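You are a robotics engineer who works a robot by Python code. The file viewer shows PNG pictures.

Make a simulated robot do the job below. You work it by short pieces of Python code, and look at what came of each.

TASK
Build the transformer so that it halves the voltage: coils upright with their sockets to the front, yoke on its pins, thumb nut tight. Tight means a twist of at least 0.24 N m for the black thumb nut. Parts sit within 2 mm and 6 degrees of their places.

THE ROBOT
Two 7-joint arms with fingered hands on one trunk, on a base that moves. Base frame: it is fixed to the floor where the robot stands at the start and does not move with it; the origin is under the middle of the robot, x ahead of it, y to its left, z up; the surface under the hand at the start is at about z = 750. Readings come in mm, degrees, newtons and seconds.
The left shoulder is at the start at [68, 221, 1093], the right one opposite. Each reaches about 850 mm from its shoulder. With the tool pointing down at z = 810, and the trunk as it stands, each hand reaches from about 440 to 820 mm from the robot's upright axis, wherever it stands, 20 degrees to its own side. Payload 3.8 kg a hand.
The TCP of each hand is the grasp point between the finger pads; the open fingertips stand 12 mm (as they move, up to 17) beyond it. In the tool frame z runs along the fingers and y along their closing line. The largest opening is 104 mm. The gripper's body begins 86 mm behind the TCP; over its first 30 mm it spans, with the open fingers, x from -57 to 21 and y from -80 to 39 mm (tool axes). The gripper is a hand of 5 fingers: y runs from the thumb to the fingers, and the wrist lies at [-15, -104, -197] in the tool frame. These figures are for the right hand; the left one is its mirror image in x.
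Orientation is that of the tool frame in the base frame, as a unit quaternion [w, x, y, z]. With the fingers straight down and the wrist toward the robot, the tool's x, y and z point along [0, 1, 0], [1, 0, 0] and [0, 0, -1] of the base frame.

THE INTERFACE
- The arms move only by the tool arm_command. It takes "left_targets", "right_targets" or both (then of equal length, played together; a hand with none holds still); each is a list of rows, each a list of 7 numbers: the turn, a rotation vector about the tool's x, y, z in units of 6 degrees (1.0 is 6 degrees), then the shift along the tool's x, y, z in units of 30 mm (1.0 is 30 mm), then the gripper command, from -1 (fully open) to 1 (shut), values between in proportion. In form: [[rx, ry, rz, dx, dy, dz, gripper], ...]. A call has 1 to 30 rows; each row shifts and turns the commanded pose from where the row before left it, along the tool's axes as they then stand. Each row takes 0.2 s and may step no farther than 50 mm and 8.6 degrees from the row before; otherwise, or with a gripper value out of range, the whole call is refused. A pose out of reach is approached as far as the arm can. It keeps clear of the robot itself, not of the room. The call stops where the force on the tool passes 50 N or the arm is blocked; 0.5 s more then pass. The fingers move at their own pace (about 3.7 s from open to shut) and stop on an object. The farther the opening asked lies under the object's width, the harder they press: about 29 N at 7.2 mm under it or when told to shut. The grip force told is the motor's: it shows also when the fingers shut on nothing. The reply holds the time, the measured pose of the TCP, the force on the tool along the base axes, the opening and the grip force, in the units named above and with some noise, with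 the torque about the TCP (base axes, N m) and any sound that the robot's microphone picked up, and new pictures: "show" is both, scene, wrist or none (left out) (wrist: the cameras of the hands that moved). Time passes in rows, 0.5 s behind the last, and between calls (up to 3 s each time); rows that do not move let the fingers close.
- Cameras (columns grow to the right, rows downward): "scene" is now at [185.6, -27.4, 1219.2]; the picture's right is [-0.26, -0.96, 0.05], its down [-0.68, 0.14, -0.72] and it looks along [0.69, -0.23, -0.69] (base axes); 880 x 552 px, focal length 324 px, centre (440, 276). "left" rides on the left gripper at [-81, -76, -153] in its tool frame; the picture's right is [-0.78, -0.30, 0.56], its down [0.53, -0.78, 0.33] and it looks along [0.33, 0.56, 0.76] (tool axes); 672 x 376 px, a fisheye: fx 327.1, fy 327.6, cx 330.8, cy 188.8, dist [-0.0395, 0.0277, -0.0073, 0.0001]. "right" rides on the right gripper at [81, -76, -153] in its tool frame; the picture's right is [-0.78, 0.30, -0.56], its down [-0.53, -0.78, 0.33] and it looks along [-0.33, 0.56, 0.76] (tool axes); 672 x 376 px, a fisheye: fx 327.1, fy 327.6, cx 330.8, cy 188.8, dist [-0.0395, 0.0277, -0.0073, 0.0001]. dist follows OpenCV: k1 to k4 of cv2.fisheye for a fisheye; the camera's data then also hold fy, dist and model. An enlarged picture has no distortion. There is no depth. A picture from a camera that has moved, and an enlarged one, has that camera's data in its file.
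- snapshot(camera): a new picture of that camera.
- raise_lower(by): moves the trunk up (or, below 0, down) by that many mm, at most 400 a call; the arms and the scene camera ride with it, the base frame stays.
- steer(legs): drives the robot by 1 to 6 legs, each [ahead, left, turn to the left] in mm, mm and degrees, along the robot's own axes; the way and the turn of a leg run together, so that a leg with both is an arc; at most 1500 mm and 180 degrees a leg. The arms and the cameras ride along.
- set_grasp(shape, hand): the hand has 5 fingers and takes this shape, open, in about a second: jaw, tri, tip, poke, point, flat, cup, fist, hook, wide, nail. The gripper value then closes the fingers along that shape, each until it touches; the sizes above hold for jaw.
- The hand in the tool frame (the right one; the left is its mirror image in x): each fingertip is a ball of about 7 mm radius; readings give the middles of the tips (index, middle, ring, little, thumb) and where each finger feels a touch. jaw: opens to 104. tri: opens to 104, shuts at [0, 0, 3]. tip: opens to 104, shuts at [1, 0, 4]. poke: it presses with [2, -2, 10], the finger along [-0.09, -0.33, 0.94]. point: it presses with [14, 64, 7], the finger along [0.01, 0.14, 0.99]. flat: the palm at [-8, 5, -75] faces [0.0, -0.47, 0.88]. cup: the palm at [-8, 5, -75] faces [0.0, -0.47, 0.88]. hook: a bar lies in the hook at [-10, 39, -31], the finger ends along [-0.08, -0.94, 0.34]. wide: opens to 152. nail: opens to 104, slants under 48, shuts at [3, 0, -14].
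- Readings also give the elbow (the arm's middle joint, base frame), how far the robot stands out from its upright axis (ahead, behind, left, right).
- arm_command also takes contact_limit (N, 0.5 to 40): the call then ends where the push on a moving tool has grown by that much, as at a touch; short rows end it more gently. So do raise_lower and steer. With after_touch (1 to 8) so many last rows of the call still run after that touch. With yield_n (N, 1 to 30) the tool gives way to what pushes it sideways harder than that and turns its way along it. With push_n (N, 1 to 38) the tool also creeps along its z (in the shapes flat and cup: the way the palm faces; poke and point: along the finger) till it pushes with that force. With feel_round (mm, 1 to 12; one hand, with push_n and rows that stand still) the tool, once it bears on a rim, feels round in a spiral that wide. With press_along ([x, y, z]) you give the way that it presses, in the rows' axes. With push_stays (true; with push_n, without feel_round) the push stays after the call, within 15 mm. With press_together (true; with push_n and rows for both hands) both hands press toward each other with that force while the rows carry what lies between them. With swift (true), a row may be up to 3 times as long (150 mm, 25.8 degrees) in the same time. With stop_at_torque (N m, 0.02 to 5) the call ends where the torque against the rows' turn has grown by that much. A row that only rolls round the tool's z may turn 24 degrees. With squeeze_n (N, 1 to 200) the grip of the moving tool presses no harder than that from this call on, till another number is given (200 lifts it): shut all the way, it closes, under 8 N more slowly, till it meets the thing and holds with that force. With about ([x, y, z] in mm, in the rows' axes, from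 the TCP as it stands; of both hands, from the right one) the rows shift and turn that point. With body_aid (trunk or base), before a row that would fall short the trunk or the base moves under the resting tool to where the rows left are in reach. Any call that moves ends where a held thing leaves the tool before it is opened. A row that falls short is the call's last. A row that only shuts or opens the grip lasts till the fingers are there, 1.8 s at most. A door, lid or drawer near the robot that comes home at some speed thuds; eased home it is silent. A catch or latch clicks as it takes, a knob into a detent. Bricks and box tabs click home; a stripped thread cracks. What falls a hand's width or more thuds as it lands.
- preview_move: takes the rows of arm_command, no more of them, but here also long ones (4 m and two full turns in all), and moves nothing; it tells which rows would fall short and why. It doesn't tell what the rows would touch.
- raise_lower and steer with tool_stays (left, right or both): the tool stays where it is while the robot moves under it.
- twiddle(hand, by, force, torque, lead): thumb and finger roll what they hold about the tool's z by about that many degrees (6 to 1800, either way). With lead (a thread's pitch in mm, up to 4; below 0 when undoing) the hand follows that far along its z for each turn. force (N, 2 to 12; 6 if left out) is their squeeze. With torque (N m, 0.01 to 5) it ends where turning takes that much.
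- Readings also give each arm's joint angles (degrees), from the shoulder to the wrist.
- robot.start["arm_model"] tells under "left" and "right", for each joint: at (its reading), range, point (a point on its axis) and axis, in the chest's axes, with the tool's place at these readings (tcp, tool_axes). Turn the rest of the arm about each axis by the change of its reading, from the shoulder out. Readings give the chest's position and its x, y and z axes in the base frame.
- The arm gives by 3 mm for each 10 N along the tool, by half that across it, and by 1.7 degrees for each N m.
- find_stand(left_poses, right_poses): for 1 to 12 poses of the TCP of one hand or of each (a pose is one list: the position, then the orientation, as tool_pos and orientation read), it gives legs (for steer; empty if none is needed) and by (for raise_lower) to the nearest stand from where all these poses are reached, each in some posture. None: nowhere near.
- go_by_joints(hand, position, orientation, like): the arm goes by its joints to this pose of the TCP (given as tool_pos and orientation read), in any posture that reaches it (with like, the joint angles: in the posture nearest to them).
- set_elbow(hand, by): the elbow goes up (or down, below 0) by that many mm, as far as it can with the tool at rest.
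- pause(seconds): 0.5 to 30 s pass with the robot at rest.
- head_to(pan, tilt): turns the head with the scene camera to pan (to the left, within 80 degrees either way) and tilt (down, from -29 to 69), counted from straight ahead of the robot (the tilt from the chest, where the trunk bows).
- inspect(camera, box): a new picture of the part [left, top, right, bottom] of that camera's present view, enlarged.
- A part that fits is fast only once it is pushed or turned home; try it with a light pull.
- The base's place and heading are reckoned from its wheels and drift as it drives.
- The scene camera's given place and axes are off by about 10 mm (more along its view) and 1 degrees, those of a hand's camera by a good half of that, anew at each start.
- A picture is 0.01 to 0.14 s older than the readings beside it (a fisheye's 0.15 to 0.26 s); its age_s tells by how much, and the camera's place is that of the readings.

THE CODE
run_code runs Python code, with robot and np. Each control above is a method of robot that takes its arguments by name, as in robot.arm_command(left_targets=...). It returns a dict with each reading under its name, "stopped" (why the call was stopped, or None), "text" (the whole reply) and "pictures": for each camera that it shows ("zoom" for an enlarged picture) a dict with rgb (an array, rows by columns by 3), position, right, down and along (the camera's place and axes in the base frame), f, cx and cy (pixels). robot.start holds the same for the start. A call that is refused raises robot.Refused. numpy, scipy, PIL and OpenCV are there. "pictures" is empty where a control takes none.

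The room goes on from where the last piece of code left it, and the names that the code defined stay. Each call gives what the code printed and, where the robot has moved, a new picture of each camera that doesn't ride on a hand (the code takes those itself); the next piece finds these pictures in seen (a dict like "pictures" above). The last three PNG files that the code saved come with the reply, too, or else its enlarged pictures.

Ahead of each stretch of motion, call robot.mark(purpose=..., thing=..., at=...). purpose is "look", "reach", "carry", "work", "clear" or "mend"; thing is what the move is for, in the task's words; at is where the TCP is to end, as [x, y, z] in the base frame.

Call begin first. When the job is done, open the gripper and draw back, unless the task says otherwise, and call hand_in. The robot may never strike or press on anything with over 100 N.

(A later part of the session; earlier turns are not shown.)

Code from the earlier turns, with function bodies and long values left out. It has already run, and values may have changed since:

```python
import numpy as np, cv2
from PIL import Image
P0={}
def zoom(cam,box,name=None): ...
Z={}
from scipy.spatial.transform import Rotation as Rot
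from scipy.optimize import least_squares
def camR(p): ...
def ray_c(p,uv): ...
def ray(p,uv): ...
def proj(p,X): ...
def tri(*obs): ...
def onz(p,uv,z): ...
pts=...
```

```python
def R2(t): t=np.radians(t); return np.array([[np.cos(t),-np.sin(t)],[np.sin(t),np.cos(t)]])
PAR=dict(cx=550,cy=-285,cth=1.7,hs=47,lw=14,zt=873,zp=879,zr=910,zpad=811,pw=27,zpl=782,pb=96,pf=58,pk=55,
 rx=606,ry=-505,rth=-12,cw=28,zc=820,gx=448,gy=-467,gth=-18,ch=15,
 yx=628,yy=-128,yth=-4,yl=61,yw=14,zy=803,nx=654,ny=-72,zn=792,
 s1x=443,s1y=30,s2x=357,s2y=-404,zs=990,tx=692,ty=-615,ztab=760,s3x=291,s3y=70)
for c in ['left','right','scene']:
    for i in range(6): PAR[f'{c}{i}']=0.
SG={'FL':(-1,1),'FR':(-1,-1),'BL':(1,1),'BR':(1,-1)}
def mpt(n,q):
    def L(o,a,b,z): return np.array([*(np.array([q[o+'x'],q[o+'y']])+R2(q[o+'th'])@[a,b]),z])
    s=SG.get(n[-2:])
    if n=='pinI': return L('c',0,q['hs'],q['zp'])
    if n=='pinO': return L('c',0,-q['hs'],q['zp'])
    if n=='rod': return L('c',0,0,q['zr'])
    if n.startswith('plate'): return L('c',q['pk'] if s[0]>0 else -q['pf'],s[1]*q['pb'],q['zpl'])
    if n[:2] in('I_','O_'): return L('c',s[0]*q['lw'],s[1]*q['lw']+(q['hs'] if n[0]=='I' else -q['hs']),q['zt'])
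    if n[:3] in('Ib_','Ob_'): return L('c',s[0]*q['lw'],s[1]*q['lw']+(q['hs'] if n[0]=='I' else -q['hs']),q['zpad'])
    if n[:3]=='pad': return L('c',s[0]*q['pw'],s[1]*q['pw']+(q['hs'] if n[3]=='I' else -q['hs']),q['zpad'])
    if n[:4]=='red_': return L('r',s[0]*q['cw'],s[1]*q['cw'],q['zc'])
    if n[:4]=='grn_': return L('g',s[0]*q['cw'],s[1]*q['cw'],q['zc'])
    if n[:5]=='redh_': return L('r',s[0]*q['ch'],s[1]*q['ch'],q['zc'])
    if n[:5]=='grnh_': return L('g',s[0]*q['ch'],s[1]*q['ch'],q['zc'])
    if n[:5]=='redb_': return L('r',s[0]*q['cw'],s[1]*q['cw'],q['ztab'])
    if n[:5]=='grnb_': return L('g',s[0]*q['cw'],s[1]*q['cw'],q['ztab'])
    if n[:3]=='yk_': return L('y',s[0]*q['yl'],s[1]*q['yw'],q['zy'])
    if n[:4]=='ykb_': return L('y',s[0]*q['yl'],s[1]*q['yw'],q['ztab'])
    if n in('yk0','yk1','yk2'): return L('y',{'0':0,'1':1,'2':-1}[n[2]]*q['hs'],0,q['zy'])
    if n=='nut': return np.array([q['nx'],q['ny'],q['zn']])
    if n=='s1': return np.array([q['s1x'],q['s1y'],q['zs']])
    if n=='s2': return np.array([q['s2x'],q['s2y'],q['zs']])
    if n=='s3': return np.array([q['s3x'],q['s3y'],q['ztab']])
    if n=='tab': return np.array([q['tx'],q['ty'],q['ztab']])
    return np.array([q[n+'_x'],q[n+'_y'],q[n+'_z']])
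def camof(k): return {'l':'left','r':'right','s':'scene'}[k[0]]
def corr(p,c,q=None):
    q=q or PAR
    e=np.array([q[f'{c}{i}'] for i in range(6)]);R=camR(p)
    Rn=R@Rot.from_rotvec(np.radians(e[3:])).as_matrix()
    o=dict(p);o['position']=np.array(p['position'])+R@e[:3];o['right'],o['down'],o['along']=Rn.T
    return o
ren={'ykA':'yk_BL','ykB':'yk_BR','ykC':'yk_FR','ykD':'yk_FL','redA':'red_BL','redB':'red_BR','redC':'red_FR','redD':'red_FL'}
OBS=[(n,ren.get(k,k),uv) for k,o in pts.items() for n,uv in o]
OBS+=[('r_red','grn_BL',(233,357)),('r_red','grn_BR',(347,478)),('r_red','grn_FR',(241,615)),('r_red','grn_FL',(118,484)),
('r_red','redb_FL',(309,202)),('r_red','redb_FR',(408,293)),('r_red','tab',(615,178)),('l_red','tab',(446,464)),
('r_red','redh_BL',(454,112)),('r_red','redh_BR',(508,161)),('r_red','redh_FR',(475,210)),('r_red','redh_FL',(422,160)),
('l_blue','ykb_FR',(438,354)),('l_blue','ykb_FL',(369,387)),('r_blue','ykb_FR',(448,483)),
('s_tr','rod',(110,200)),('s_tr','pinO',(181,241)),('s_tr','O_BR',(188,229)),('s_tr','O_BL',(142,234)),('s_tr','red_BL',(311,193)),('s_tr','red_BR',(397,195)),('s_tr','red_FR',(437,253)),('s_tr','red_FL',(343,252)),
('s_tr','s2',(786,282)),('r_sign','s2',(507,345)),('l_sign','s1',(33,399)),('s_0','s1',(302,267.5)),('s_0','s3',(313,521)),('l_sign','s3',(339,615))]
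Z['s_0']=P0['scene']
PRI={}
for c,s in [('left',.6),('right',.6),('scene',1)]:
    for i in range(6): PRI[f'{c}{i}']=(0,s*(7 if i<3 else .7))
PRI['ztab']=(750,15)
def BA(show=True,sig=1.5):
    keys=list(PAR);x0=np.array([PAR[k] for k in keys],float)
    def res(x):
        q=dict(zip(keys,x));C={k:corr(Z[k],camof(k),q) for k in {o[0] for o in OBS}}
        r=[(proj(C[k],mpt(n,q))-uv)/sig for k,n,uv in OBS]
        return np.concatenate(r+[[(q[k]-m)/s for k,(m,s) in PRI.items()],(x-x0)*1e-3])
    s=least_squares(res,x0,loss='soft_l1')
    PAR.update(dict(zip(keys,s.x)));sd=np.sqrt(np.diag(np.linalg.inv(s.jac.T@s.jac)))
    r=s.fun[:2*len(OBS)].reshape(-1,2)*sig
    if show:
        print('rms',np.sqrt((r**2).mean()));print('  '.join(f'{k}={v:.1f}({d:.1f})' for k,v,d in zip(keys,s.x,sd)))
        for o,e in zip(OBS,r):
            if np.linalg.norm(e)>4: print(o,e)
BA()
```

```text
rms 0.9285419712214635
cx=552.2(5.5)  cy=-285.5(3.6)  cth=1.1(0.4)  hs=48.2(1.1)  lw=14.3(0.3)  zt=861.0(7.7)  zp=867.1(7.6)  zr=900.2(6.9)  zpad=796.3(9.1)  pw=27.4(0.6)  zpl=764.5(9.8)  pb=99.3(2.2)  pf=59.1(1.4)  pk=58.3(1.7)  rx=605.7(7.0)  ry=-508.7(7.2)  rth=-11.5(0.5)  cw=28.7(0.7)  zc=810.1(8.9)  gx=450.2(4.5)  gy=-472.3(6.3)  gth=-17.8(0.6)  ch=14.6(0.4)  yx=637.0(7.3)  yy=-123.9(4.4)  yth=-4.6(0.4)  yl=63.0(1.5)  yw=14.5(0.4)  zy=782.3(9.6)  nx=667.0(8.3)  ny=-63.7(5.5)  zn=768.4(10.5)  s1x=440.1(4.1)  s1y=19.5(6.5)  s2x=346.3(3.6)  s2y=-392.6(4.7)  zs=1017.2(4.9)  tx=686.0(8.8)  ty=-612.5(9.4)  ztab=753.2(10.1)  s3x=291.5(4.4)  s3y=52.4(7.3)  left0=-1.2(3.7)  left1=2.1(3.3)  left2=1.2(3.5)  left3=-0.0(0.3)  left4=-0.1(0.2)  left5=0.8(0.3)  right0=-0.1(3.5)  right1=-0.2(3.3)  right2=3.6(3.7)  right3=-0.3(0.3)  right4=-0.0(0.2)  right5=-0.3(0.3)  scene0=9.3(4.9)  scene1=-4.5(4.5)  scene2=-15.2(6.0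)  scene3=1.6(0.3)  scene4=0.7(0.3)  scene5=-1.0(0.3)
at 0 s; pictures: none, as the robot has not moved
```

```python
AM=robot.start['arm_model']; S=robot.start
def fk(h,q,chest=None):
    m=AM[h];R=np.eye(3);t=np.zeros(3);P=[];A=[]
    for i in range(7):
        p=R@np.array(m['point'][i])+t;a=R@np.array(m['axis'][i]);a/=np.linalg.norm(a);P.append(p);A.append(a)
        Ri=Rot.from_rotvec(a*np.radians(q[i]-m['at'][i])).as_matrix();R=Ri@R;t=Ri@(t-p)+p
    cp,cR=chest or chest_of(S)
    return cR@(R@np.array(m['tcp'])+t)+cp,cR@R@np.array(m['tool_axes']).T,np.array(P)@cR.T+cp,np.array(A)@cR.T
def chest_of(s,d=(0,0,0)): return np.array(s['chest position'])+d,np.array(s['chest axes']).T
def Ryaw(psi,ty=0,tx=0):
    c,s=np.cos(np.radians(psi)),np.sin(np.radians(psi))
    return np.array([[-s,c,0],[c,s,0],[0,0,-1.]]).T@Rot.from_euler('YX',[ty,tx],degrees=True).as_matrix()
def q2R(q): return Rot.from_quat([q[1],q[2],q[3],q[0]]).as_matrix()
def R2q(R): x=Rot.from_matrix(R).as_quat(); return [float(x[3]),*map(float,x[:3])]
for h in ['left','right']:
    p,R,P,A=fk(h,S[h+'_joint angles']);print(p,S[h+'_tool_pos'],P[1],P[3],S[h+'_elbow'],P[5],R.T@(P[5]-p))
s1=mpt('s1',PAR);s2=mpt('s2',PAR);s3=mpt('s3',PAR)
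def dsign(X):
    u=s2-s1;v=s3-s1;v=v-u*(u@v)/(u@u);d=np.atleast_2d(X)-s1
    a=np.clip(d@u/(u@u),0,1);b=np.clip(d@v/(v@v),0,1)
    return np.linalg.norm(d-a[:,None]*u-b[:,None]*v,axis=1)
def clear(h,q,chest=None):
    p,R,P,A=fk(h,q,chest);sx=1 if h=='right' else -1
    T=lambda x,y,z:p+R@np.array([sx*x,y,z])
    caps={'up':(P[1],P[3],55),'fore':(P[3],P[5],45),'wr':(P[5],T(-15,-50,-125),45),'hand':(T(-17,-45,-120),T(-17,20,-80),42),'cam':(T(81,-76,-153),T(88,-87,-168),30),'fing':(T(6,60,3),T(-43,58,-15),12),'th':(T(0,-60,2),T(0,-45,-80),15)}
    return {k:round(float(dsign(np.linspace(a,b,20)).min()-r)) for k,(a,b,r) in caps.items()}
def ik(h,p,R,q0,chest=None,elbow=None,w=0.02):
    lo,hi=np.array(AM[h]['range']).T
    def f(q):
        pp,RR,P,A=fk(h,q,chest)
        r=[pp-p,np.degrees(Rot.from_matrix(R.T@RR).as_rotvec())*3,(q-q0)*(w if elbow is None else 1e-4)]
        if elbow is not None: r.append((P[3]-elbow)*0.01)
        return np.concatenate(r)
    s=least_squares(f,np.clip(q0,lo+1,hi-1),bounds=(lo,hi));return s.x,np.linalg.norm(s.fun[:6])
poses=[('redpick',(606,-509,795),-12),('m',(590,-400,930),45),('m',(570,-330,950),90),('m',(560,-280,950),135),('redabove',(552,-237,915),181),('redplace',(552,-237,838),181),('grnpick',(450,-472,795),162),('grnplace',(552,-334,838),181),('m',(590,-230,900),130),('yokepick',(637,-124,768),85),('m',(590,-230,930),45),('yokeplace',(552,-285,878),1),('nutpick',(667,-64,763),45),('nut',(552,-285,900),45)]
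for d in [0,100,200]:
    ch=chest_of(S,(0,0,d));q=np.array(S['right_joint angles']);print('d',d)
    for n,p,y in poses:
        q,e=ik('right',np.array(p),Ryaw(y),q,ch,elbow=np.array([300,-500,1500.]))
        print(n,q.round(),round(e,1),fk('right',q,ch)[2][3].round(),clear('right',q,ch))
```

```text
[ 491.67  -72.59 1041.99] [492.0, -71.0, 1041.3] [  68.3  219.6 1092.9] [ 360.8   222.59 1068.6 ] [360.0, 225.6, 1066.0] [ 387.22  -57.89 1239.19] [  14.97 -104.43 -197.18]
[ 394.17 -399.16 1069.95] [394.5, -397.6, 1069.5] [  68.3  -222.6  1092.86] [ -29.79 -472.36 1211.75] [-29.1, -470.6, 1209.7] [ 289.54 -414.3  1267.09] [ -14.99 -104.51 -197.22]
d 0
redpick [ 129.   64. -147.   76.   94.  -27.   26.] 0.0 [ 205. -479. 1135.] {'up': 147, 'fore': 63, 'wr': 146, 'hand': 224, 'cam': 168, 'fing': 396, 'th': 265}
m [ 144.   60. -147.   75.  145.  -54.  -56.] 0.0 [ 202. -468. 1182.] {'up': 171, 'fore': 117, 'wr': 180, 'hand': 190, 'cam': 113, 'fing': 269, 'th': 200}
m [ 137.   45. -147.   62.  164.  -80.  -97.] 0.0 [ 260. -417. 1200.] {'up': 147, 'fore': 125, 'wr': 192, 'hand': 175, 'cam': 136, 'fing': 186, 'th': 200}
m [ 128.   28. -145.   48.  164. -104. -131.] 0.1 [ 318. -343. 1190.] {'up': 121, 'fore': 121, 'wr': 196, 'hand': 134, 'cam': 192, 'fing': 135, 'th': 207}
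redabove [ 125.   15. -147.   49.  151. -109. -167.] 0.1 [ 341. -281. 1185.] {'up': 114, 'fore': 111, 'wr': 167, 'hand': 102, 'cam': 234, 'fing': 118, 'th': 196}
redplace [ 117.   14. -147.   48.  149. -102. -167.] 0.1 [ 351. -279. 1146.] {'up': 75, 'fore': 67, 'wr': 173, 'hand': 131, 'cam': 230, 'fing': 156, 'th': 217}
grnpick [ 121.   51. -147.   61.  132.  -98. -168.] 0.0 [ 261. -441. 1134.] {'up': 97, 'fore': 50, 'wr': 156, 'hand': 120, 'cam': 215, 'fing': 148, 'th': 206}
grnplace [ 110.   28. -126.   43.  124. -111. -172.] 0.2 [ 337. -340. 1112.] {'up': 42, 'fore': 42, 'wr': 194, 'hand': 150, 'cam': 252, 'fing': 175, 'th': 236}
m [ 117.   21. -139.   38.  164.  -99. -125.] 0.1 [ 343. -310. 1147.] {'up': 77, 'fore': 80, 'wr': 205, 'hand': 157, 'cam': 186, 'fing': 178, 'th': 225}
yokepick [ 106.   21. -132.   49.  164.  -55.  -88.] 0.1 [ 350. -305. 1095.] {'up': 25, 'fore': 18, 'wr': 213, 'hand': 236, 'cam': 139, 'fing': 296, 'th': 269}
m [ 147.   48. -147.   93.  138.  -37.  -31.] 0.0 [ 233. -428. 1223.] {'up': 177, 'fore': 113, 'wr': 143, 'hand': 153, 'cam': 83, 'fing': 234, 'th': 162}
yokeplace [ 148.   63. -147.  114.   70.  -44.   57.] 0.1 [ 189. -475. 1183.] {'up': 181, 'fore': 42, 'wr': 53, 'hand': 96, 'cam': 47, 'fing': 261, 'th': 131}
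nutpick [ 116.   12. -147.   64.  164.  -19.  -40.] 0.1 [ 355. -266. 1141.] {'up': 70, 'fore': 37, 'wr': 160, 'hand': 224, 'cam': 116, 'fing': 348, 'th': 259}
nut [ 148.   63. -147.  100.  127.  -40.  -32.] 0.0 [ 189. -475. 1182.] {'up': 181, 'fore': 72, 'wr': 109, 'hand': 125, 'cam': 45, 'fing': 224, 'th': 142}
d 100
redpick [ 111.   56. -147.   66.  101.  -13.   26.] 0.0 [ 246. -456. 1196.] {'up': 160, 'fore': 73, 'wr': 146, 'hand': 224, 'cam': 168, 'fing': 396, 'th': 265}
m [ 131.   59. -147.   74.  152.  -43.  -66.] 0.0 [ 222. -466. 1251.] {'up': 216, 'fore': 145, 'wr': 180, 'hand': 190, 'cam': 113, 'fing': 269, 'th': 200}
m [ 126.   46. -145.   63.  164.  -71. -103.] 0.0 [ 276. -419. 1259.] {'up': 198, 'fore': 161, 'wr': 192, 'hand': 175, 'cam': 136, 'fing': 186, 'th': 200}
m [ 119.   27. -147.   48.  164.  -94. -136.] 0.1 [ 331. -342. 1248.] {'up': 176, 'fore': 166, 'wr': 196, 'hand': 134, 'cam': 192, 'fing': 135, 'th': 207}
redabove [ 113.   15. -143.   46.  145. -102. -167.] 0.1 [ 354. -282. 1227.] {'up': 156, 'fore': 143, 'wr': 167, 'hand': 102, 'cam': 234, 'fing': 118, 'th': 196}
redplace [ 102.   11. -144.   36.  144.  -99. -170.] 0.2 [ 358. -262. 1169.] {'up': 98, 'fore': 85, 'wr': 173, 'hand': 131, 'cam': 230, 'fing': 156, 'th': 217}
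grnpick [  99.   48. -133.   49.  128.  -93. -172.] 0.1 [ 279. -424. 1162.] {'up': 108, 'fore': 60, 'wr': 155, 'hand': 120, 'cam': 215, 'fing': 148, 'th': 205}
grnplace [  86.   27.  -89.   35.   91. -111. -172.] 4.9 [ 332. -330. 1121.] {'up': 53, 'fore': 48, 'wr': 188, 'hand': 146, 'cam': 245, 'fing': 173, 'th': 232}
m [ 106.   19. -139.   32.  164.  -94. -131.] 0.2 [ 352. -297. 1189.] {'up': 117, 'fore': 115, 'wr': 205, 'hand': 157, 'cam': 186, 'fing': 178, 'th': 225}
yokepick [  88.   12. -127.   26.  164.  -59.  -97.] 0.3 [ 347. -258. 1108.] {'up': 40, 'fore': 22, 'wr': 213, 'hand': 236, 'cam': 139, 'fing': 296, 'th': 268}
m [ 134.   47. -147.   92.  138.  -26.  -36.] 0.0 [ 260. -425. 1285.] {'up': 224, 'fore': 135, 'wr': 143, 'hand': 153, 'cam': 83, 'fing': 234, 'th': 162}
yokeplace [ 132.   59. -147.  110.   52.  -35.   73.] 0.0 [ 224. -464. 1254.] {'up': 218, 'fore': 52, 'wr': 53, 'hand': 96, 'cam': 47, 'fing': 261, 'th': 131}
nutpick [  99.    9. -142.   49.  164.  -18.  -48.] 0.1 [ 358. -250. 1154.] {'up': 84, 'fore': 44, 'wr': 160, 'hand': 224, 'cam': 116, 'fing': 348, 'th': 259}
nut [ 133.   60. -147.   97.  129.  -27.  -39.] 0.0 [ 217. -468. 1255.] {'up': 222, 'fore': 95, 'wr': 109, 'hand': 125, 'cam': 45, 'fing': 224, 'th': 142}
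d 200
redpick [  88.   44. -143.   45.  164.   -7.  -30.] 0.1 [ 278. -414. 1218.] {'up': 158, 'fore': 72, 'wr': 146, 'hand': 224, 'cam': 168, 'fing': 396, 'th': 265}
m [ 113.   55. -142.   66.  164.  -37.  -80.] 0.0 [ 251. -452. 1305.] {'up': 253, 'fore': 162, 'wr': 180, 'hand': 190, 'cam': 113, 'fing': 269, 'th': 200}
m [ 109.   44. -138.   55.  164.  -66. -110.] 0.0 [ 294. -410. 1300.] {'up': 233, 'fore': 183, 'wr': 192, 'hand': 175, 'cam': 136, 'fing': 186, 'th': 200}
m [ 103.   24. -142.   37.  161.  -91. -140.] 0.1 [ 342. -327. 1278.] {'up': 206, 'fore': 186, 'wr': 196, 'hand': 134, 'cam': 192, 'fing': 135, 'th': 207}
redabove [  96.   11. -135.   29.  136. -100. -171.] 0.2 [ 355. -257. 1241.] {'up': 170, 'fore': 150, 'wr': 167, 'hand': 102, 'cam': 234, 'fing': 118, 'th': 196}
redplace [  78.    9.  -90.   17.   91. -100. -172.] 12.3 [ 337. -238. 1175.] {'up': 109, 'fore': 81, 'wr': 158, 'hand': 121, 'cam': 214, 'fing': 150, 'th': 204}
grnpick [  67.   42.  -79.   33.   90.  -95. -172.] 13.1 [ 265. -396. 1161.] {'up': 110, 'fore': 47, 'wr': 141, 'hand': 110, 'cam': 196, 'fing': 143, 'th': 193}
grnplace [  78.   24.  -91.   30.   90.  -98. -172.] 23.2 [ 324. -314. 1182.] {'up': 114, 'fore': 89, 'wr': 168, 'hand': 131, 'cam': 221, 'fing': 165, 'th': 214}
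m [  79.   11.  -39.   11.   67. -100. -135.] 8.2 [ 345. -258. 1203.] {'up': 133, 'fore': 122, 'wr': 196, 'hand': 150, 'cam': 175, 'fing': 175, 'th': 217}
yokepick [  66.    1.   -5.   11.   45.  -61. -103.] 25.3 [ 321. -223. 1144.] {'up': 86, 'fore': 31, 'wr': 173, 'hand': 207, 'cam': 108, 'fing': 283, 'th': 243}
m [ 119.   42. -147.   85.  152.  -16.  -53.] 0.0 [ 292. -408. 1338.] {'up': 270, 'fore': 145, 'wr': 143, 'hand': 153, 'cam': 83, 'fing': 234, 'th': 162}
yokeplace [ 110.   57. -147.   98.  164.   20.  -47.] 42.7 [ 244. -458. 1293.] {'up': 246, 'fore': 19, 'wr': 20, 'hand': 92, 'cam': 18, 'fing': 261, 'th': 135}
nutpick [  71.   -1. -105.   11.  136.  -28.  -60.] 9.1 [ 315. -188. 1137.] {'up': 87, 'fore': 12, 'wr': 147, 'hand': 214, 'cam': 107, 'fing': 342, 'th': 250}
nut [ 78.  19.  40.   2.   7. -82. -80.] 84.4 [ 326. -334. 1205.] {'up': 136, 'fore': 111, 'wr': 216, 'hand': 221, 'cam': 149, 'fing': 265, 'th': 224}
at 0 s; pictures: none, as the robot has not moved
```

```python
for p,c,uv in [(P0['scene'],'scene',(537,166)),(Z['l_red'],'left',(164,357)),(P0['right'],'right',(374,59))]:
    print(ray(corr(p,c),uv))
sc=corr(P0['scene'],'scene')
for uv in [(233,252),(781,530),(690,392),(600,549),(40,551)]: print(uv,onz(sc,uv,752))
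for uv in [(690,392),(879,377)]: print('floor',uv,onz(sc,uv,0))
Z['s_br']=zoom('scene',[560,351,880,552],'a')
Z['r_bl']=zoom('right',[0,246,200,376],'b')
Z['r_bm']=zoom('right',[260,240,460,376],'c')
```

```text
(array([ 175.71,  -33.54, 1233.42]), array([ 0.78, -0.52, -0.36]))
(array([ 414.52, -149.32, 1193.17]), array([ 0.69, -0.55, -0.47]))
(array([ 320.21, -317.77, 1220.79]), array([ 0.84, -0.2 , -0.5 ]))
(233, 252) [844.77 233.52 752.  ]
(781, 530) [ 140.22 -511.91  752.  ]
(690, 392) [ 323.3  -551.93  752.  ]
(600, 549) [ 183.05 -269.98  752.  ]
(40, 551) [335.45 330.5  752.  ]
floor (690, 392) [  553.84 -1361.68     0.  ]
floor (879, 377) [  405.32 -2371.71     0.  ]
at 0 s; pictures: a.png, b.png, c.png
```

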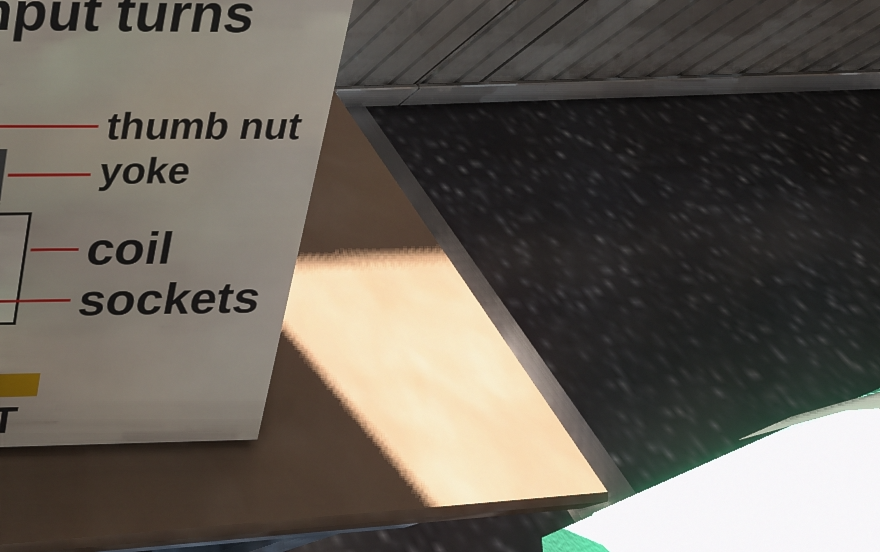

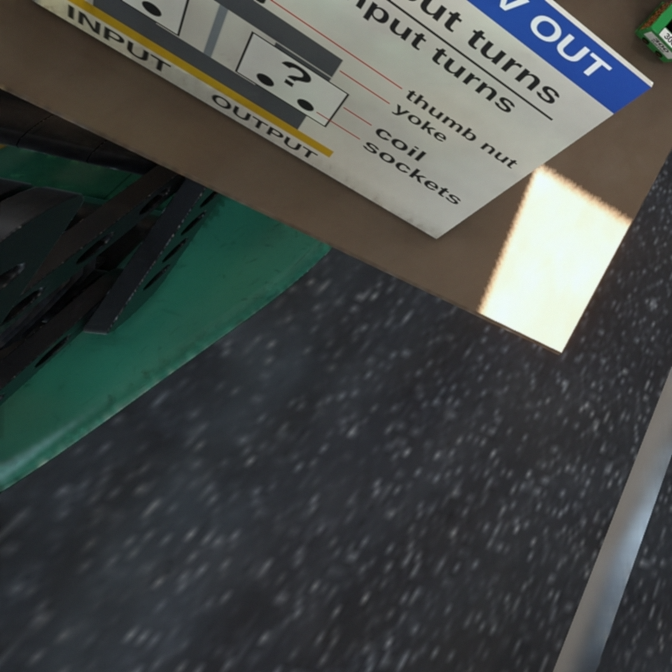

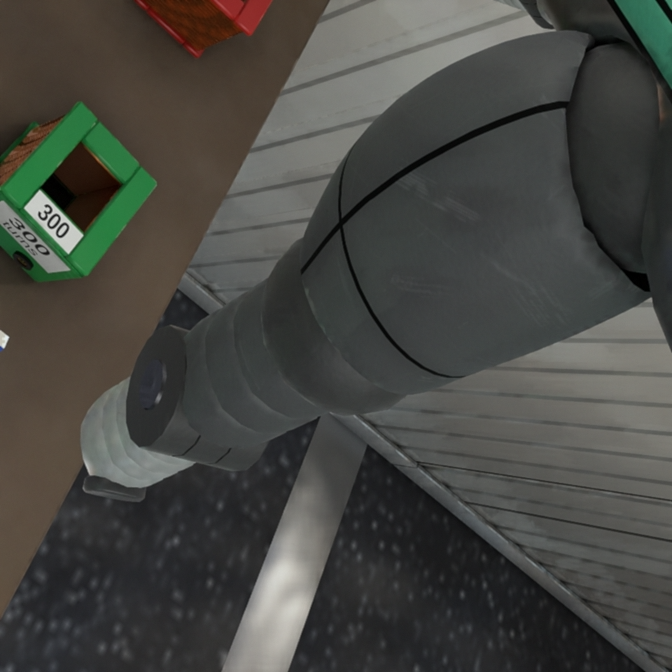

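```python
robot.mark(purpose='look',thing='room between trunk and table',at=[394,-398,1069])
r=robot.head_to(pan=-15,tilt=69); S=r
print(r['text'])
Z['s_down']=r['pictures']['scene']
Image.fromarray(Z['s_down']['rgb']).resize((1760,1104),Image.LANCZOS).save('a.png')
pv=robot.preview_move(right_targets=[[0,0,2,-111/30,212/30,100/30,-1]])
print(pv)
```

```text
time: 1.4
left_tool_pos: [492.0, -71.0, 1041.3]
left_orientation: [0.0, 0.707, 0.707, 0.0]
left_contact_force: [-0.5, 0.3, -0.3]
left_moment: [-0.02, 0.02, -0.03]
left_gripper_width: 103.8
left_finger_force: 0.1
left_shape: jaw
left_fingertips: [[-5.4, 58.0, 2.6], [10.8, 59.1, 3.4], [27.7, 60.2, -0.2], [42.8, 57.3, -19.0], [-0.1, -59.1, 2.1]]
left_joint angles: [94.0, 5.5, -58.3, 99.3, 44.9, -115.2, 70.1]
left_elbow: [360.0, 225.6, 1066.0]
right_tool_pos: [394.5, -397.6, 1069.5]
right_orientation: [0.0, 0.707, 0.707, 0.0]
right_contact_force: [1.0, 0.1, -0.7]
right_moment: [0.03, -0.02, 0.0]
right_gripper_width: 103.8
right_finger_force: 0.0
right_shape: jaw
right_fingertips: [[6.7, 58.0, 3.0], [-10.8, 59.5, 4.5], [-28.1, 58.7, 0.8], [-43.2, 56.6, -19.3], [0.4, -59.4, 0.9]]
right_joint angles: [61.0, 124.1, -28.8, 124.9, 112.3, -61.2, 16.8]
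right_elbow: [-29.1, -470.6, 1209.7]
trunk travel left (down, up): [-176.0, 280.0]
robot x, y, heading: [-0.6, 0.7, -0.2]
stands out: [568.0, 321.0, 292.0, 544.0]
chest position: [29.3, -1.6, 1100.8]
chest axes: [[0.9789, 0.0, -0.2043], [0.0, 1.0, 0.0001], [0.2043, -0.0001, 0.9789]]
head pan, tilt: [-15.0, 68.6]
{'stopped': None, 'text': 'every row is in reach\nright fingertips at the last pose, as now bent (base frame): [[664.0, -515.0, 967.0], [661.0, -532.0, 966.0], [658.0, -548.0, 970.0], [653.0, -563.0, 989.0], [548.0, -496.0, 968.0]]', 'every row is in reach': '', 'right fingertips at the last pose, as now bent (base frame)': [[664.0, -515.0, 967.0], [661.0, -532.0, 966.0], [658.0, -548.0, 970.0], [653.0, -563.0, 989.0], [548.0, -496.0, 968.0]], 'pictures': {}}
at 1 s; pictures: scene, a.png
```

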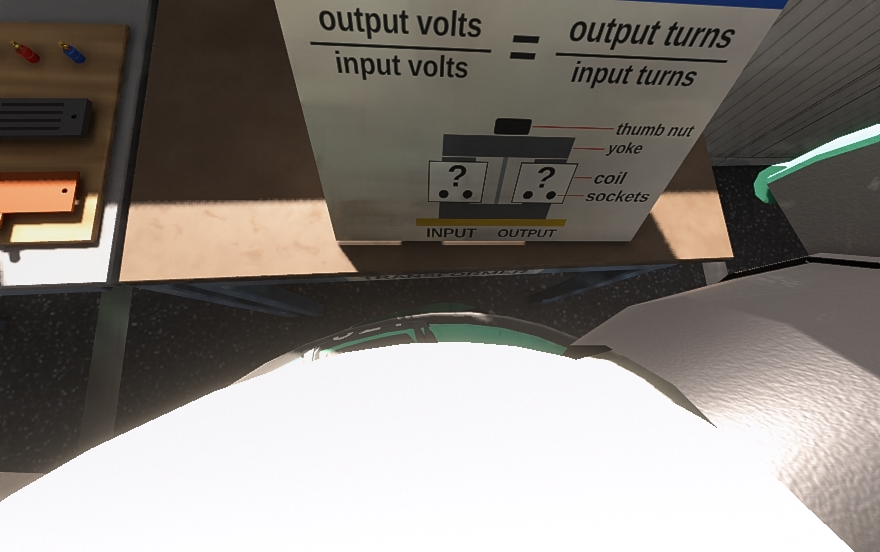

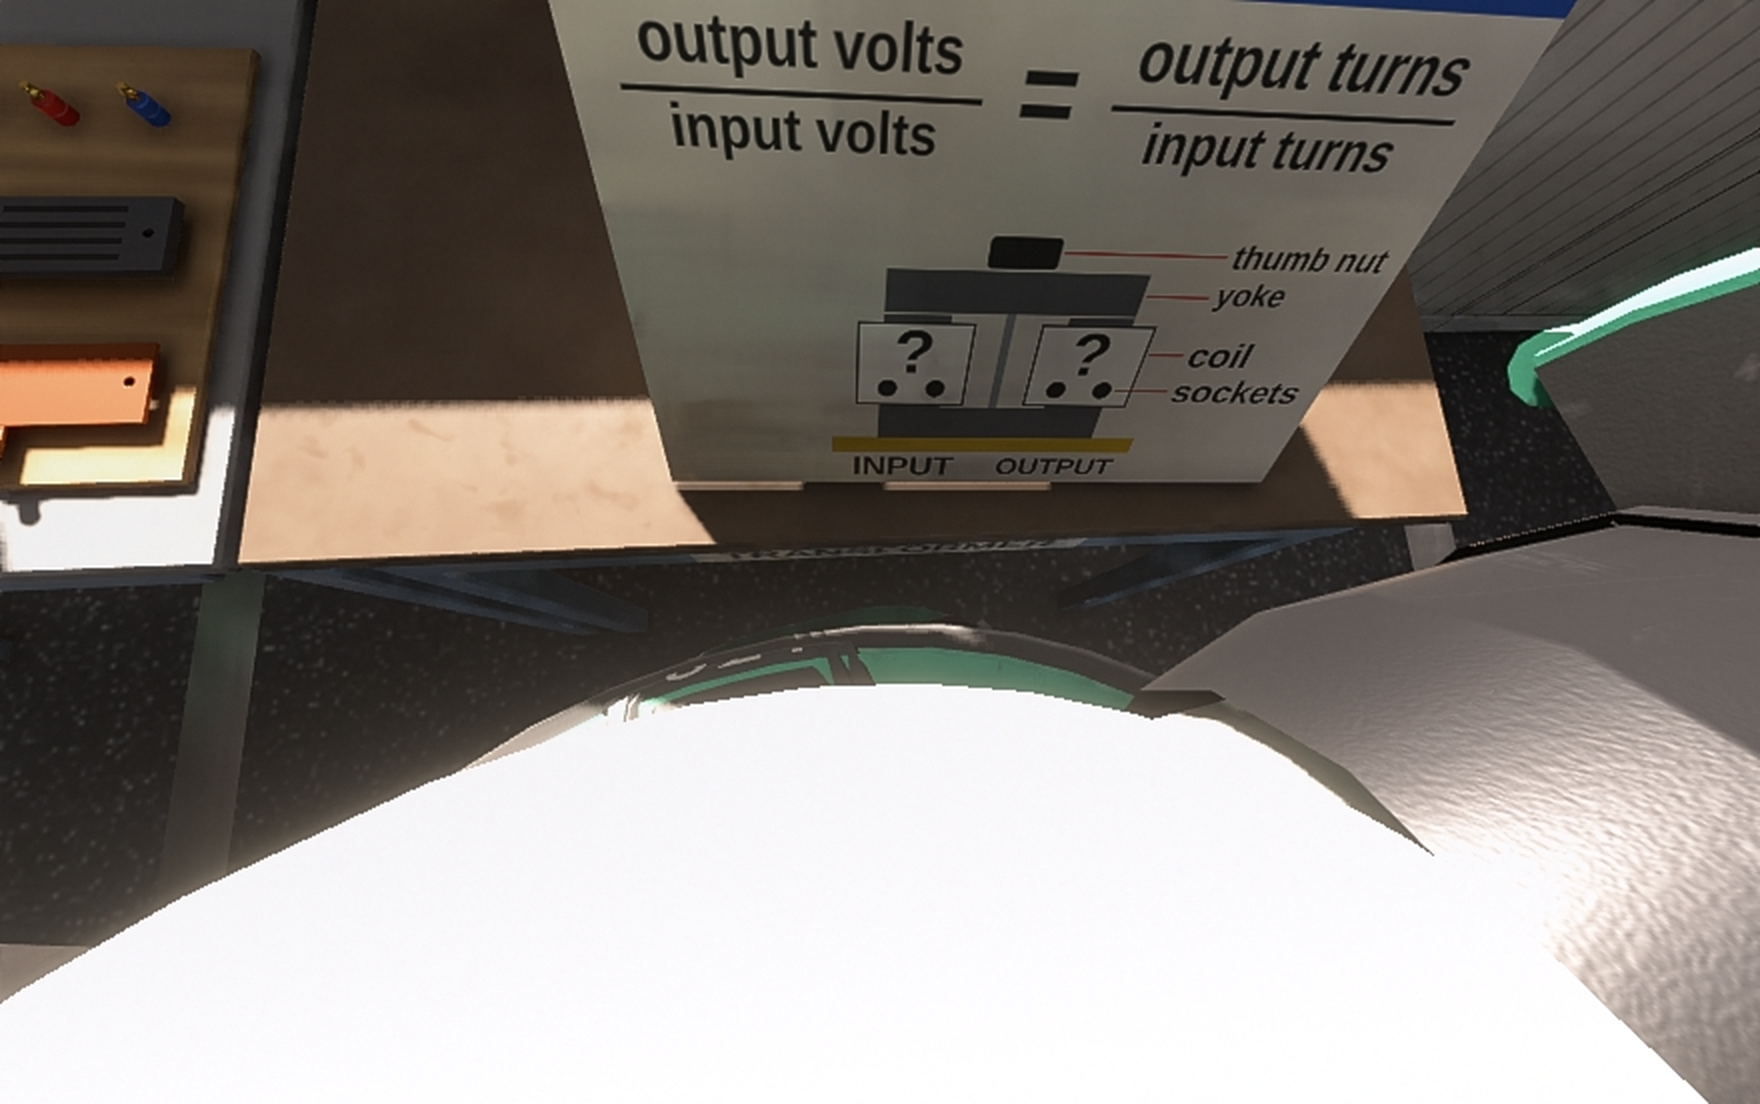

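```python
sd=corr(Z['s_down'],'scene');print(sd['position'],sd['along'])
for n,uv,z in [('legL',(323,310),0),('legL2',(295,315),0),('legR',(532,298),0),('edgeL',(120,281),752),('edgeR',(733,257),752),('base',(445,302),250),('chest',(445,312),1050),('chest',(445,312),900)]: print(n,onz(sd,uv,z))
rb=corr(Z['r_bl'],'right')
for n,uv in [('base1',(329,248)),('base2',(0,490)),('blk1',(215,192)),('blk2',(105,333)),('blk3',(0,95))]: print(n,[onz(rb,uv,z) for z in (200,300,500,700)])
Z['s_dn2']=zoom('scene',[240,230,660,400],'a')
Z['l_bot']=zoom('left',[440,240,672,376],'b')
Z['r_left']=zoom('right',[0,200,100,376],'c')
def pose(p,R): return [*map(float,p),*R2q(R)]
print(robot.find_stand(right_poses=[pose(p,Ryaw(y)) for n,p,y in poses if n!='m']))
```

```text
[ 135.87  -24.69 1190.74] [ 0.18 -0.11 -0.98]
legL [325.91 278.5    0.  ]
legL2 [331.17 376.47   0.  ]
legR [ 189.67 -481.93    0.  ]
edgeL [302.93 330.21 752.  ]
edgeR [ 143.61 -511.36  752.  ]
base [ 227.37 -128.98  250.  ]
chest [ 145.32  -39.23 1050.  ]
chest [155.39 -54.72 900.  ]
base1 [array([  15.96, -262.85,  200.  ]), array([  45.76, -268.23,  300.  ]), array([ 105.37, -278.99,  500.  ]), array([ 164.98, -289.75,  700.  ])]
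base2 [array([-233.79, -130.76,  200.  ]), array([-179.52, -149.08,  300.  ]), array([ -70.98, -185.72,  500.  ]), array([  37.56, -222.36,  700.  ])]
blk1 [array([ 52.6 , -77.17, 200.  ]), array([  78.82, -100.74,  300.  ]), array([ 131.25, -147.88,  500.  ]), array([ 183.68, -195.02,  700.  ])]
blk2 [array([-104.64,  -98.98,  200.  ]), array([ -63.02, -120.41,  300.  ]), array([  20.22, -163.28,  500.  ]), array([ 103.46, -206.15,  700.  ])]
blk3 [array([100.57, 201.02, 200.  ]), array([122.08, 150.19, 300.  ]), array([165.12,  48.55, 500.  ]), array([208.15, -53.1 , 700.  ])]
{'stopped': None, 'text': 'legs: [[75.0, 0.0, 0.0]]\nby: -100.0', 'legs': [[75.0, 0.0, 0.0]], 'by': -100.0, 'pictures': {}}
at 1 s; pictures: scene, a.png, b.png, c.png
```

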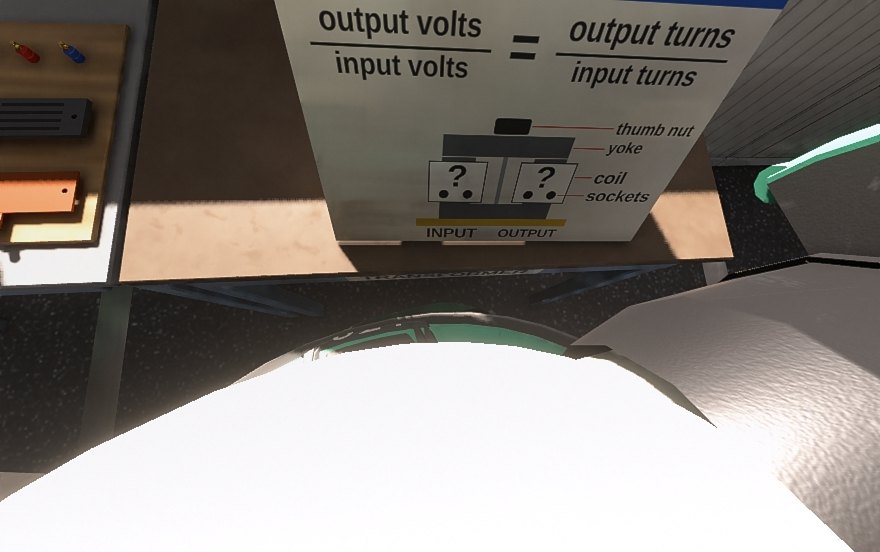

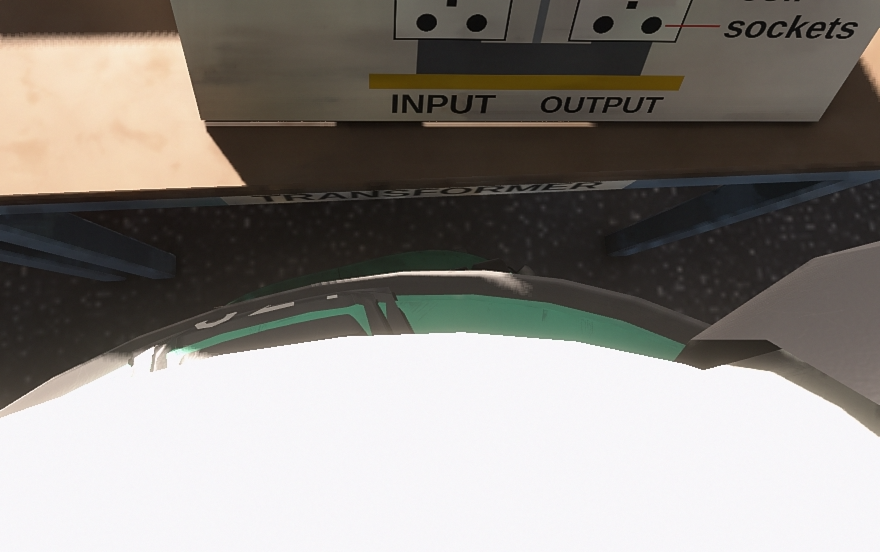

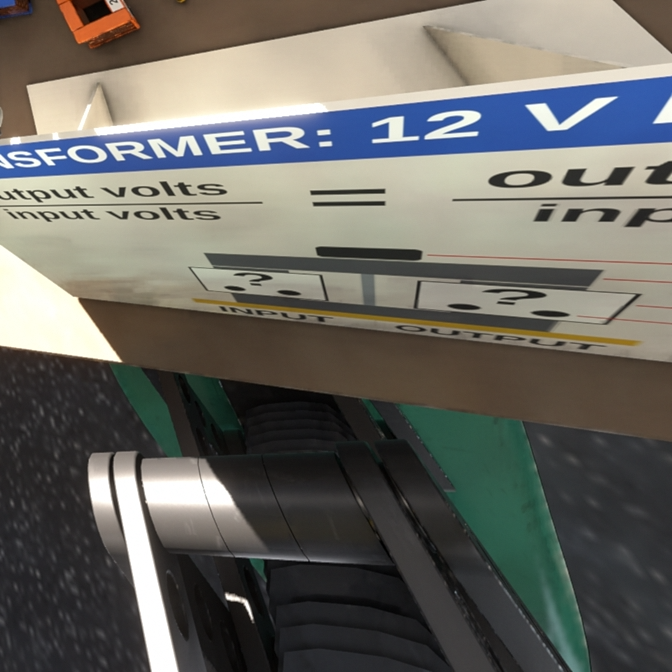

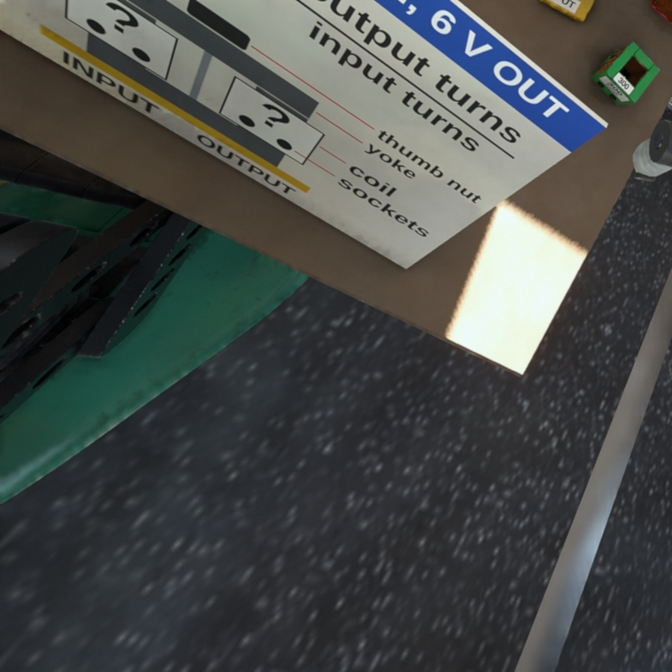

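```python
lb=corr(Z['l_bot'],'left')
for z in (400,450,500,550,600,650,700,750):
    print(z,onz(lb,(88,490),z),onz(lb,(425,490),z),'front',onz(lb,(250,455),z),'edge',onz(lb,(250,385),z))
print(onz(lb,(522,420),250),onz(lb,(590,660),250),onz(lb,(110,362),250),onz(lb,(165,455),250))
```

```text
400 [-12.87 312.94 400.  ] [ -14.4  -102.26  400.  ] front [ 14.16  60.   400.  ] edge [ 73.24  15.45 400.  ]
450 [ 14.08 283.8  450.  ] [  12.63 -105.23  450.  ] front [ 39.4   46.81 450.  ] edge [ 94.76   5.06 450.  ]
500 [ 41.02 254.66 500.  ] [  39.67 -108.19  500.  ] front [ 64.64  33.61 500.  ] edge [116.27  -5.32 500.  ]
550 [ 67.96 225.52 550.  ] [  66.71 -111.16  550.  ] front [ 89.88  20.42 550.  ] edge [137.78 -15.71 550.  ]
600 [ 94.9  196.38 600.  ] [  93.75 -114.13  600.  ] front [115.11   7.22 600.  ] edge [159.3 -26.1 600. ]
650 [121.84 167.24 650.  ] [ 120.79 -117.09  650.  ] front [140.35  -5.97 650.  ] edge [180.81 -36.48 650.  ]
700 [148.78 138.1  700.  ] [ 147.83 -120.06  700.  ] front [165.59 -19.17 700.  ] edge [202.32 -46.87 700.  ]
750 [175.73 108.96 750.  ] [ 174.87 -123.03  750.  ] front [190.83 -32.36 750.  ] edge [223.84 -57.26 750.  ]
[ -42.32 -239.96  250.  ] [-208.49 -140.72  250.  ] [ 54.57 265.27 250.  ] [-58.16 233.68 250.  ]
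at 1 s; pictures: none, as the robot has not moved
```

```python
def st(r,h='right'):
    global S
    S=r
    R=q2R(r[h+'_orientation'])
    print('t',r['time'],'stop',r['stopped'],'| pos',r[h+'_tool_pos'],'yaw %.1f'%np.degrees(np.arctan2(R[1,1],R[0,1])),'z',R[:,2],'F',r[h+'_contact_force'],'M',r[h+'_moment'],'w',r[h+'_gripper_width'],r[h+'_finger_force'])
    print('  q',r[h+'_joint angles'],'elbow',r[h+'_elbow'],'chest',r['chest position'],r['chest axes'][0],'base',r['robot x, y, heading'])
    print('  clr',clear(h,r[h+'_joint angles'],chest_of(r)))
    for k in r:
        if k not in robot.start and k!='pictures': print('  *',k,r[k])
robot.mark(purpose='reach',thing='600-turn coil, over the card',at=[394,-398,1299])
r=robot.raise_lower(by=230);st(r);st(r,'left');print(r['trunk travel left (down, up)'],r['stands out'])
for c,n in [('left','a'),('right','b')]:
    p=robot.snapshot(camera=c)['pictures'][c];Z[c[0]+'_1']=p
    Image.fromarray(p['rgb']).resize((1344,752),Image.LANCZOS).save(n+'.png')
Z['l_bot1']=zoom('left',[440,240,672,376],'c')
```

```text
t 4.8 stop None | pos [393.8, -397.7, 1297.6] yaw 0.0 z [-0.  0. -1.] F [0.7, -1.1, 0.6] M [0.01, 0.03, 0.02] w 103.8 0.0
  q [46.9, 102.9, -23.3, 117.6, 95.5, -72.4, 23.1] elbow [-6.6, -505.7, 1391.1] chest [-27.6, -0.9, 1337.3] [1.0, 0.0, -0.008] base [-0.6, 0.7, -0.2]
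  clr {'up': 429, 'fore': 429, 'wr': 362, 'hand': 326, 'cam': 407, 'fing': 285, 'th': 265}
t 4.8 stop None | pos [492.9, -71.0, 1271.4] yaw 0.0 z [-0.  0. -1.] F [-0.1, 0.1, -1.3] M [-0.01, 0.0, 0.01] w 103.8 0.1
  q [73.1, -1.9, -48.3, 88.8, 27.0, -113.2, 54.2] elbow [295.7, 190.0, 1270.2] chest [-27.6, -0.9, 1337.3] [1.0, 0.0, -0.008] base [-0.6, 0.7, -0.2]
  clr {'up': 281, 'fore': 291, 'wr': 334, 'hand': 303, 'cam': 377, 'fing': 271, 'th': 237}
[-406.0, 50.0] [568.0, 321.0, 292.0, 578.0]
at 5 s; pictures: scene, a.png, b.png, c.png
```

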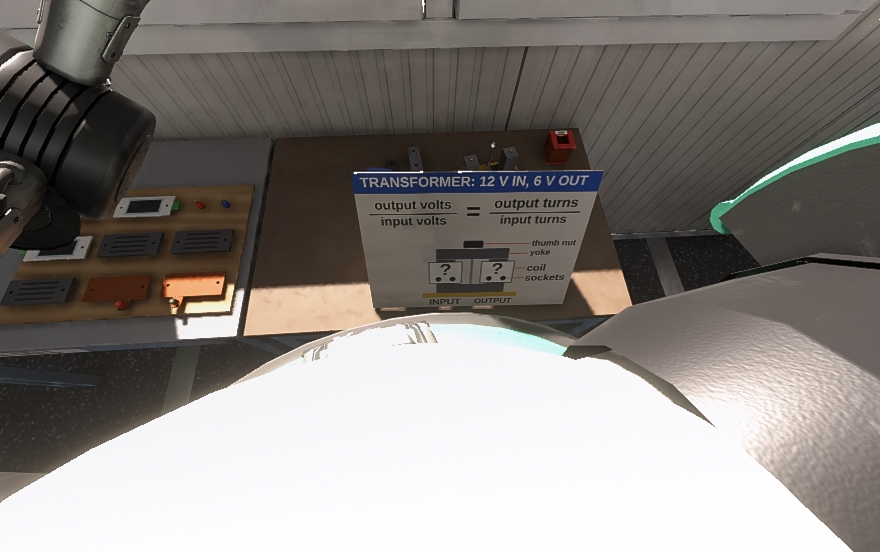

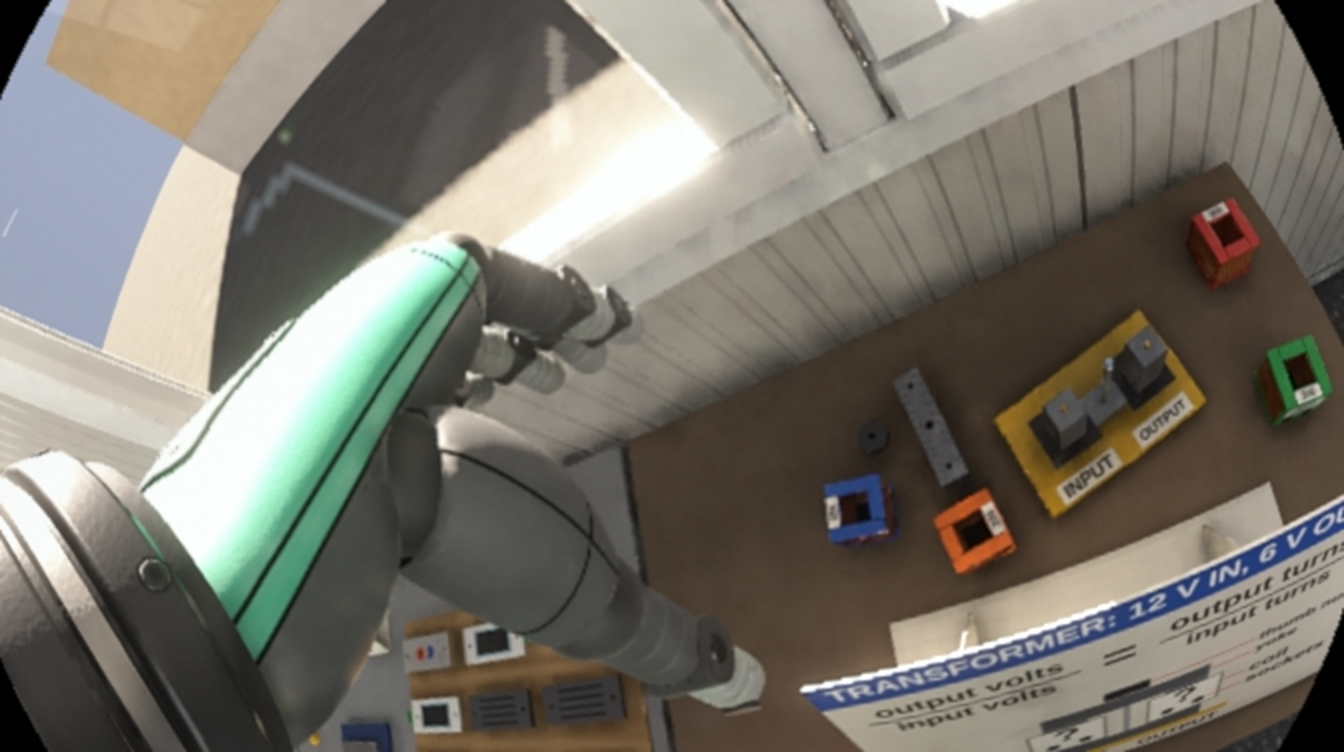

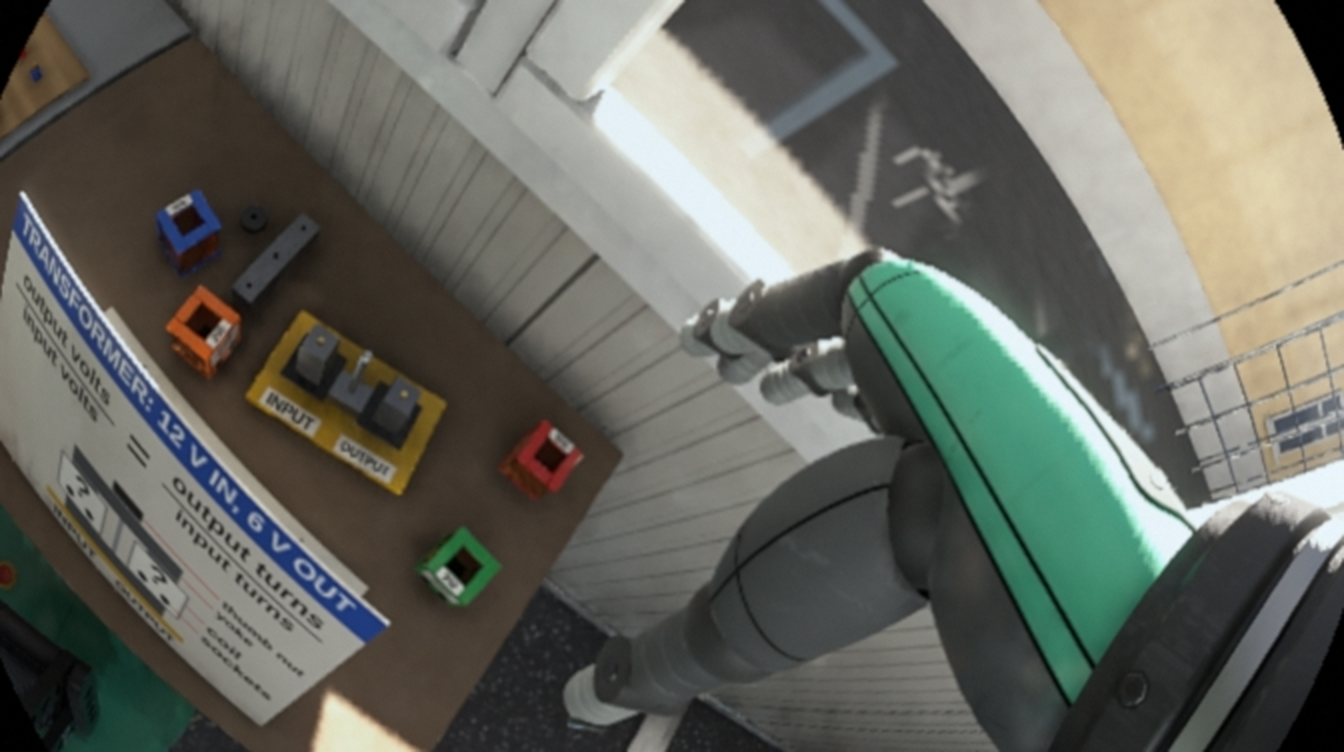

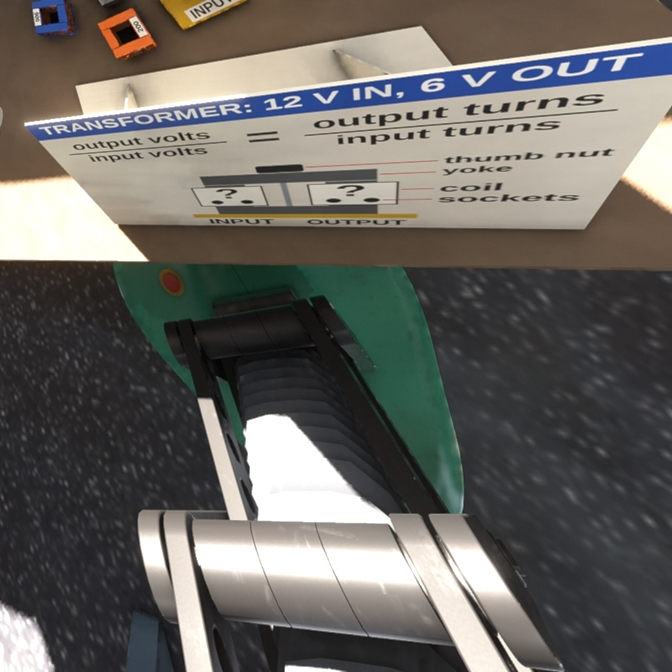

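```python
lb=corr(Z['l_bot1'],'left')
def ony(p,uv,y):
    o,d=ray(p,uv); return o+d*(y-o[1])/d[1]
for n,uv,y in [('upL',(138,545),122),('upR',(500,545),-122),('upfront',(300,520),0),('upback',(350,632),0),('lowL',(165,335),122),('lowR',(335,310),-122),('lowfront',(250,312),0),('lowback',(262,352),0),('linkL',(205,400),100),('linkL',(232,510),100),('linkR',(425,510),-100),('linkR',(370,410),-100)]:
    print(n,ony(lb,uv,y))
print(lb['position'])
for uv in [(113,265),(150,345),(405,268),(462,480)]: print(onz(lb,uv,250))
Z['r1_core']=zoom('right',[115,140,235,260],'a')
Z['r1_red']=zoom('right',[200,195,320,315],'b')
Z['l1_core']=zoom('left',[405,140,615,300],'c')
```

```text
upL [101.9  122.   900.46]
upR [-429.   -122.    -17.38]
upfront [ 59.01   0.   797.78]
upback [ 18.3    0.   823.32]
lowL [ 99.36 122.   543.66]
lowR [ -34.51 -122.    179.69]
lowfront [ 55.58   0.   389.54]
lowback [ 48.37   0.   498.49]
linkL [ 36.95 100.   571.38]
linkL [ -5.3  100.   674.24]
linkR [  42.6  -100.    756.63]
linkR [  45.62 -100.    634.05]
[ 414.92 -149.82 1421.38]
[125.99 258.54 250.  ]
[-17.85 256.18 250.  ]
[  29.25 -269.02  250.  ]
[-211.82 -136.    250.  ]
at 5 s; pictures: a.png, b.png, c.png
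```

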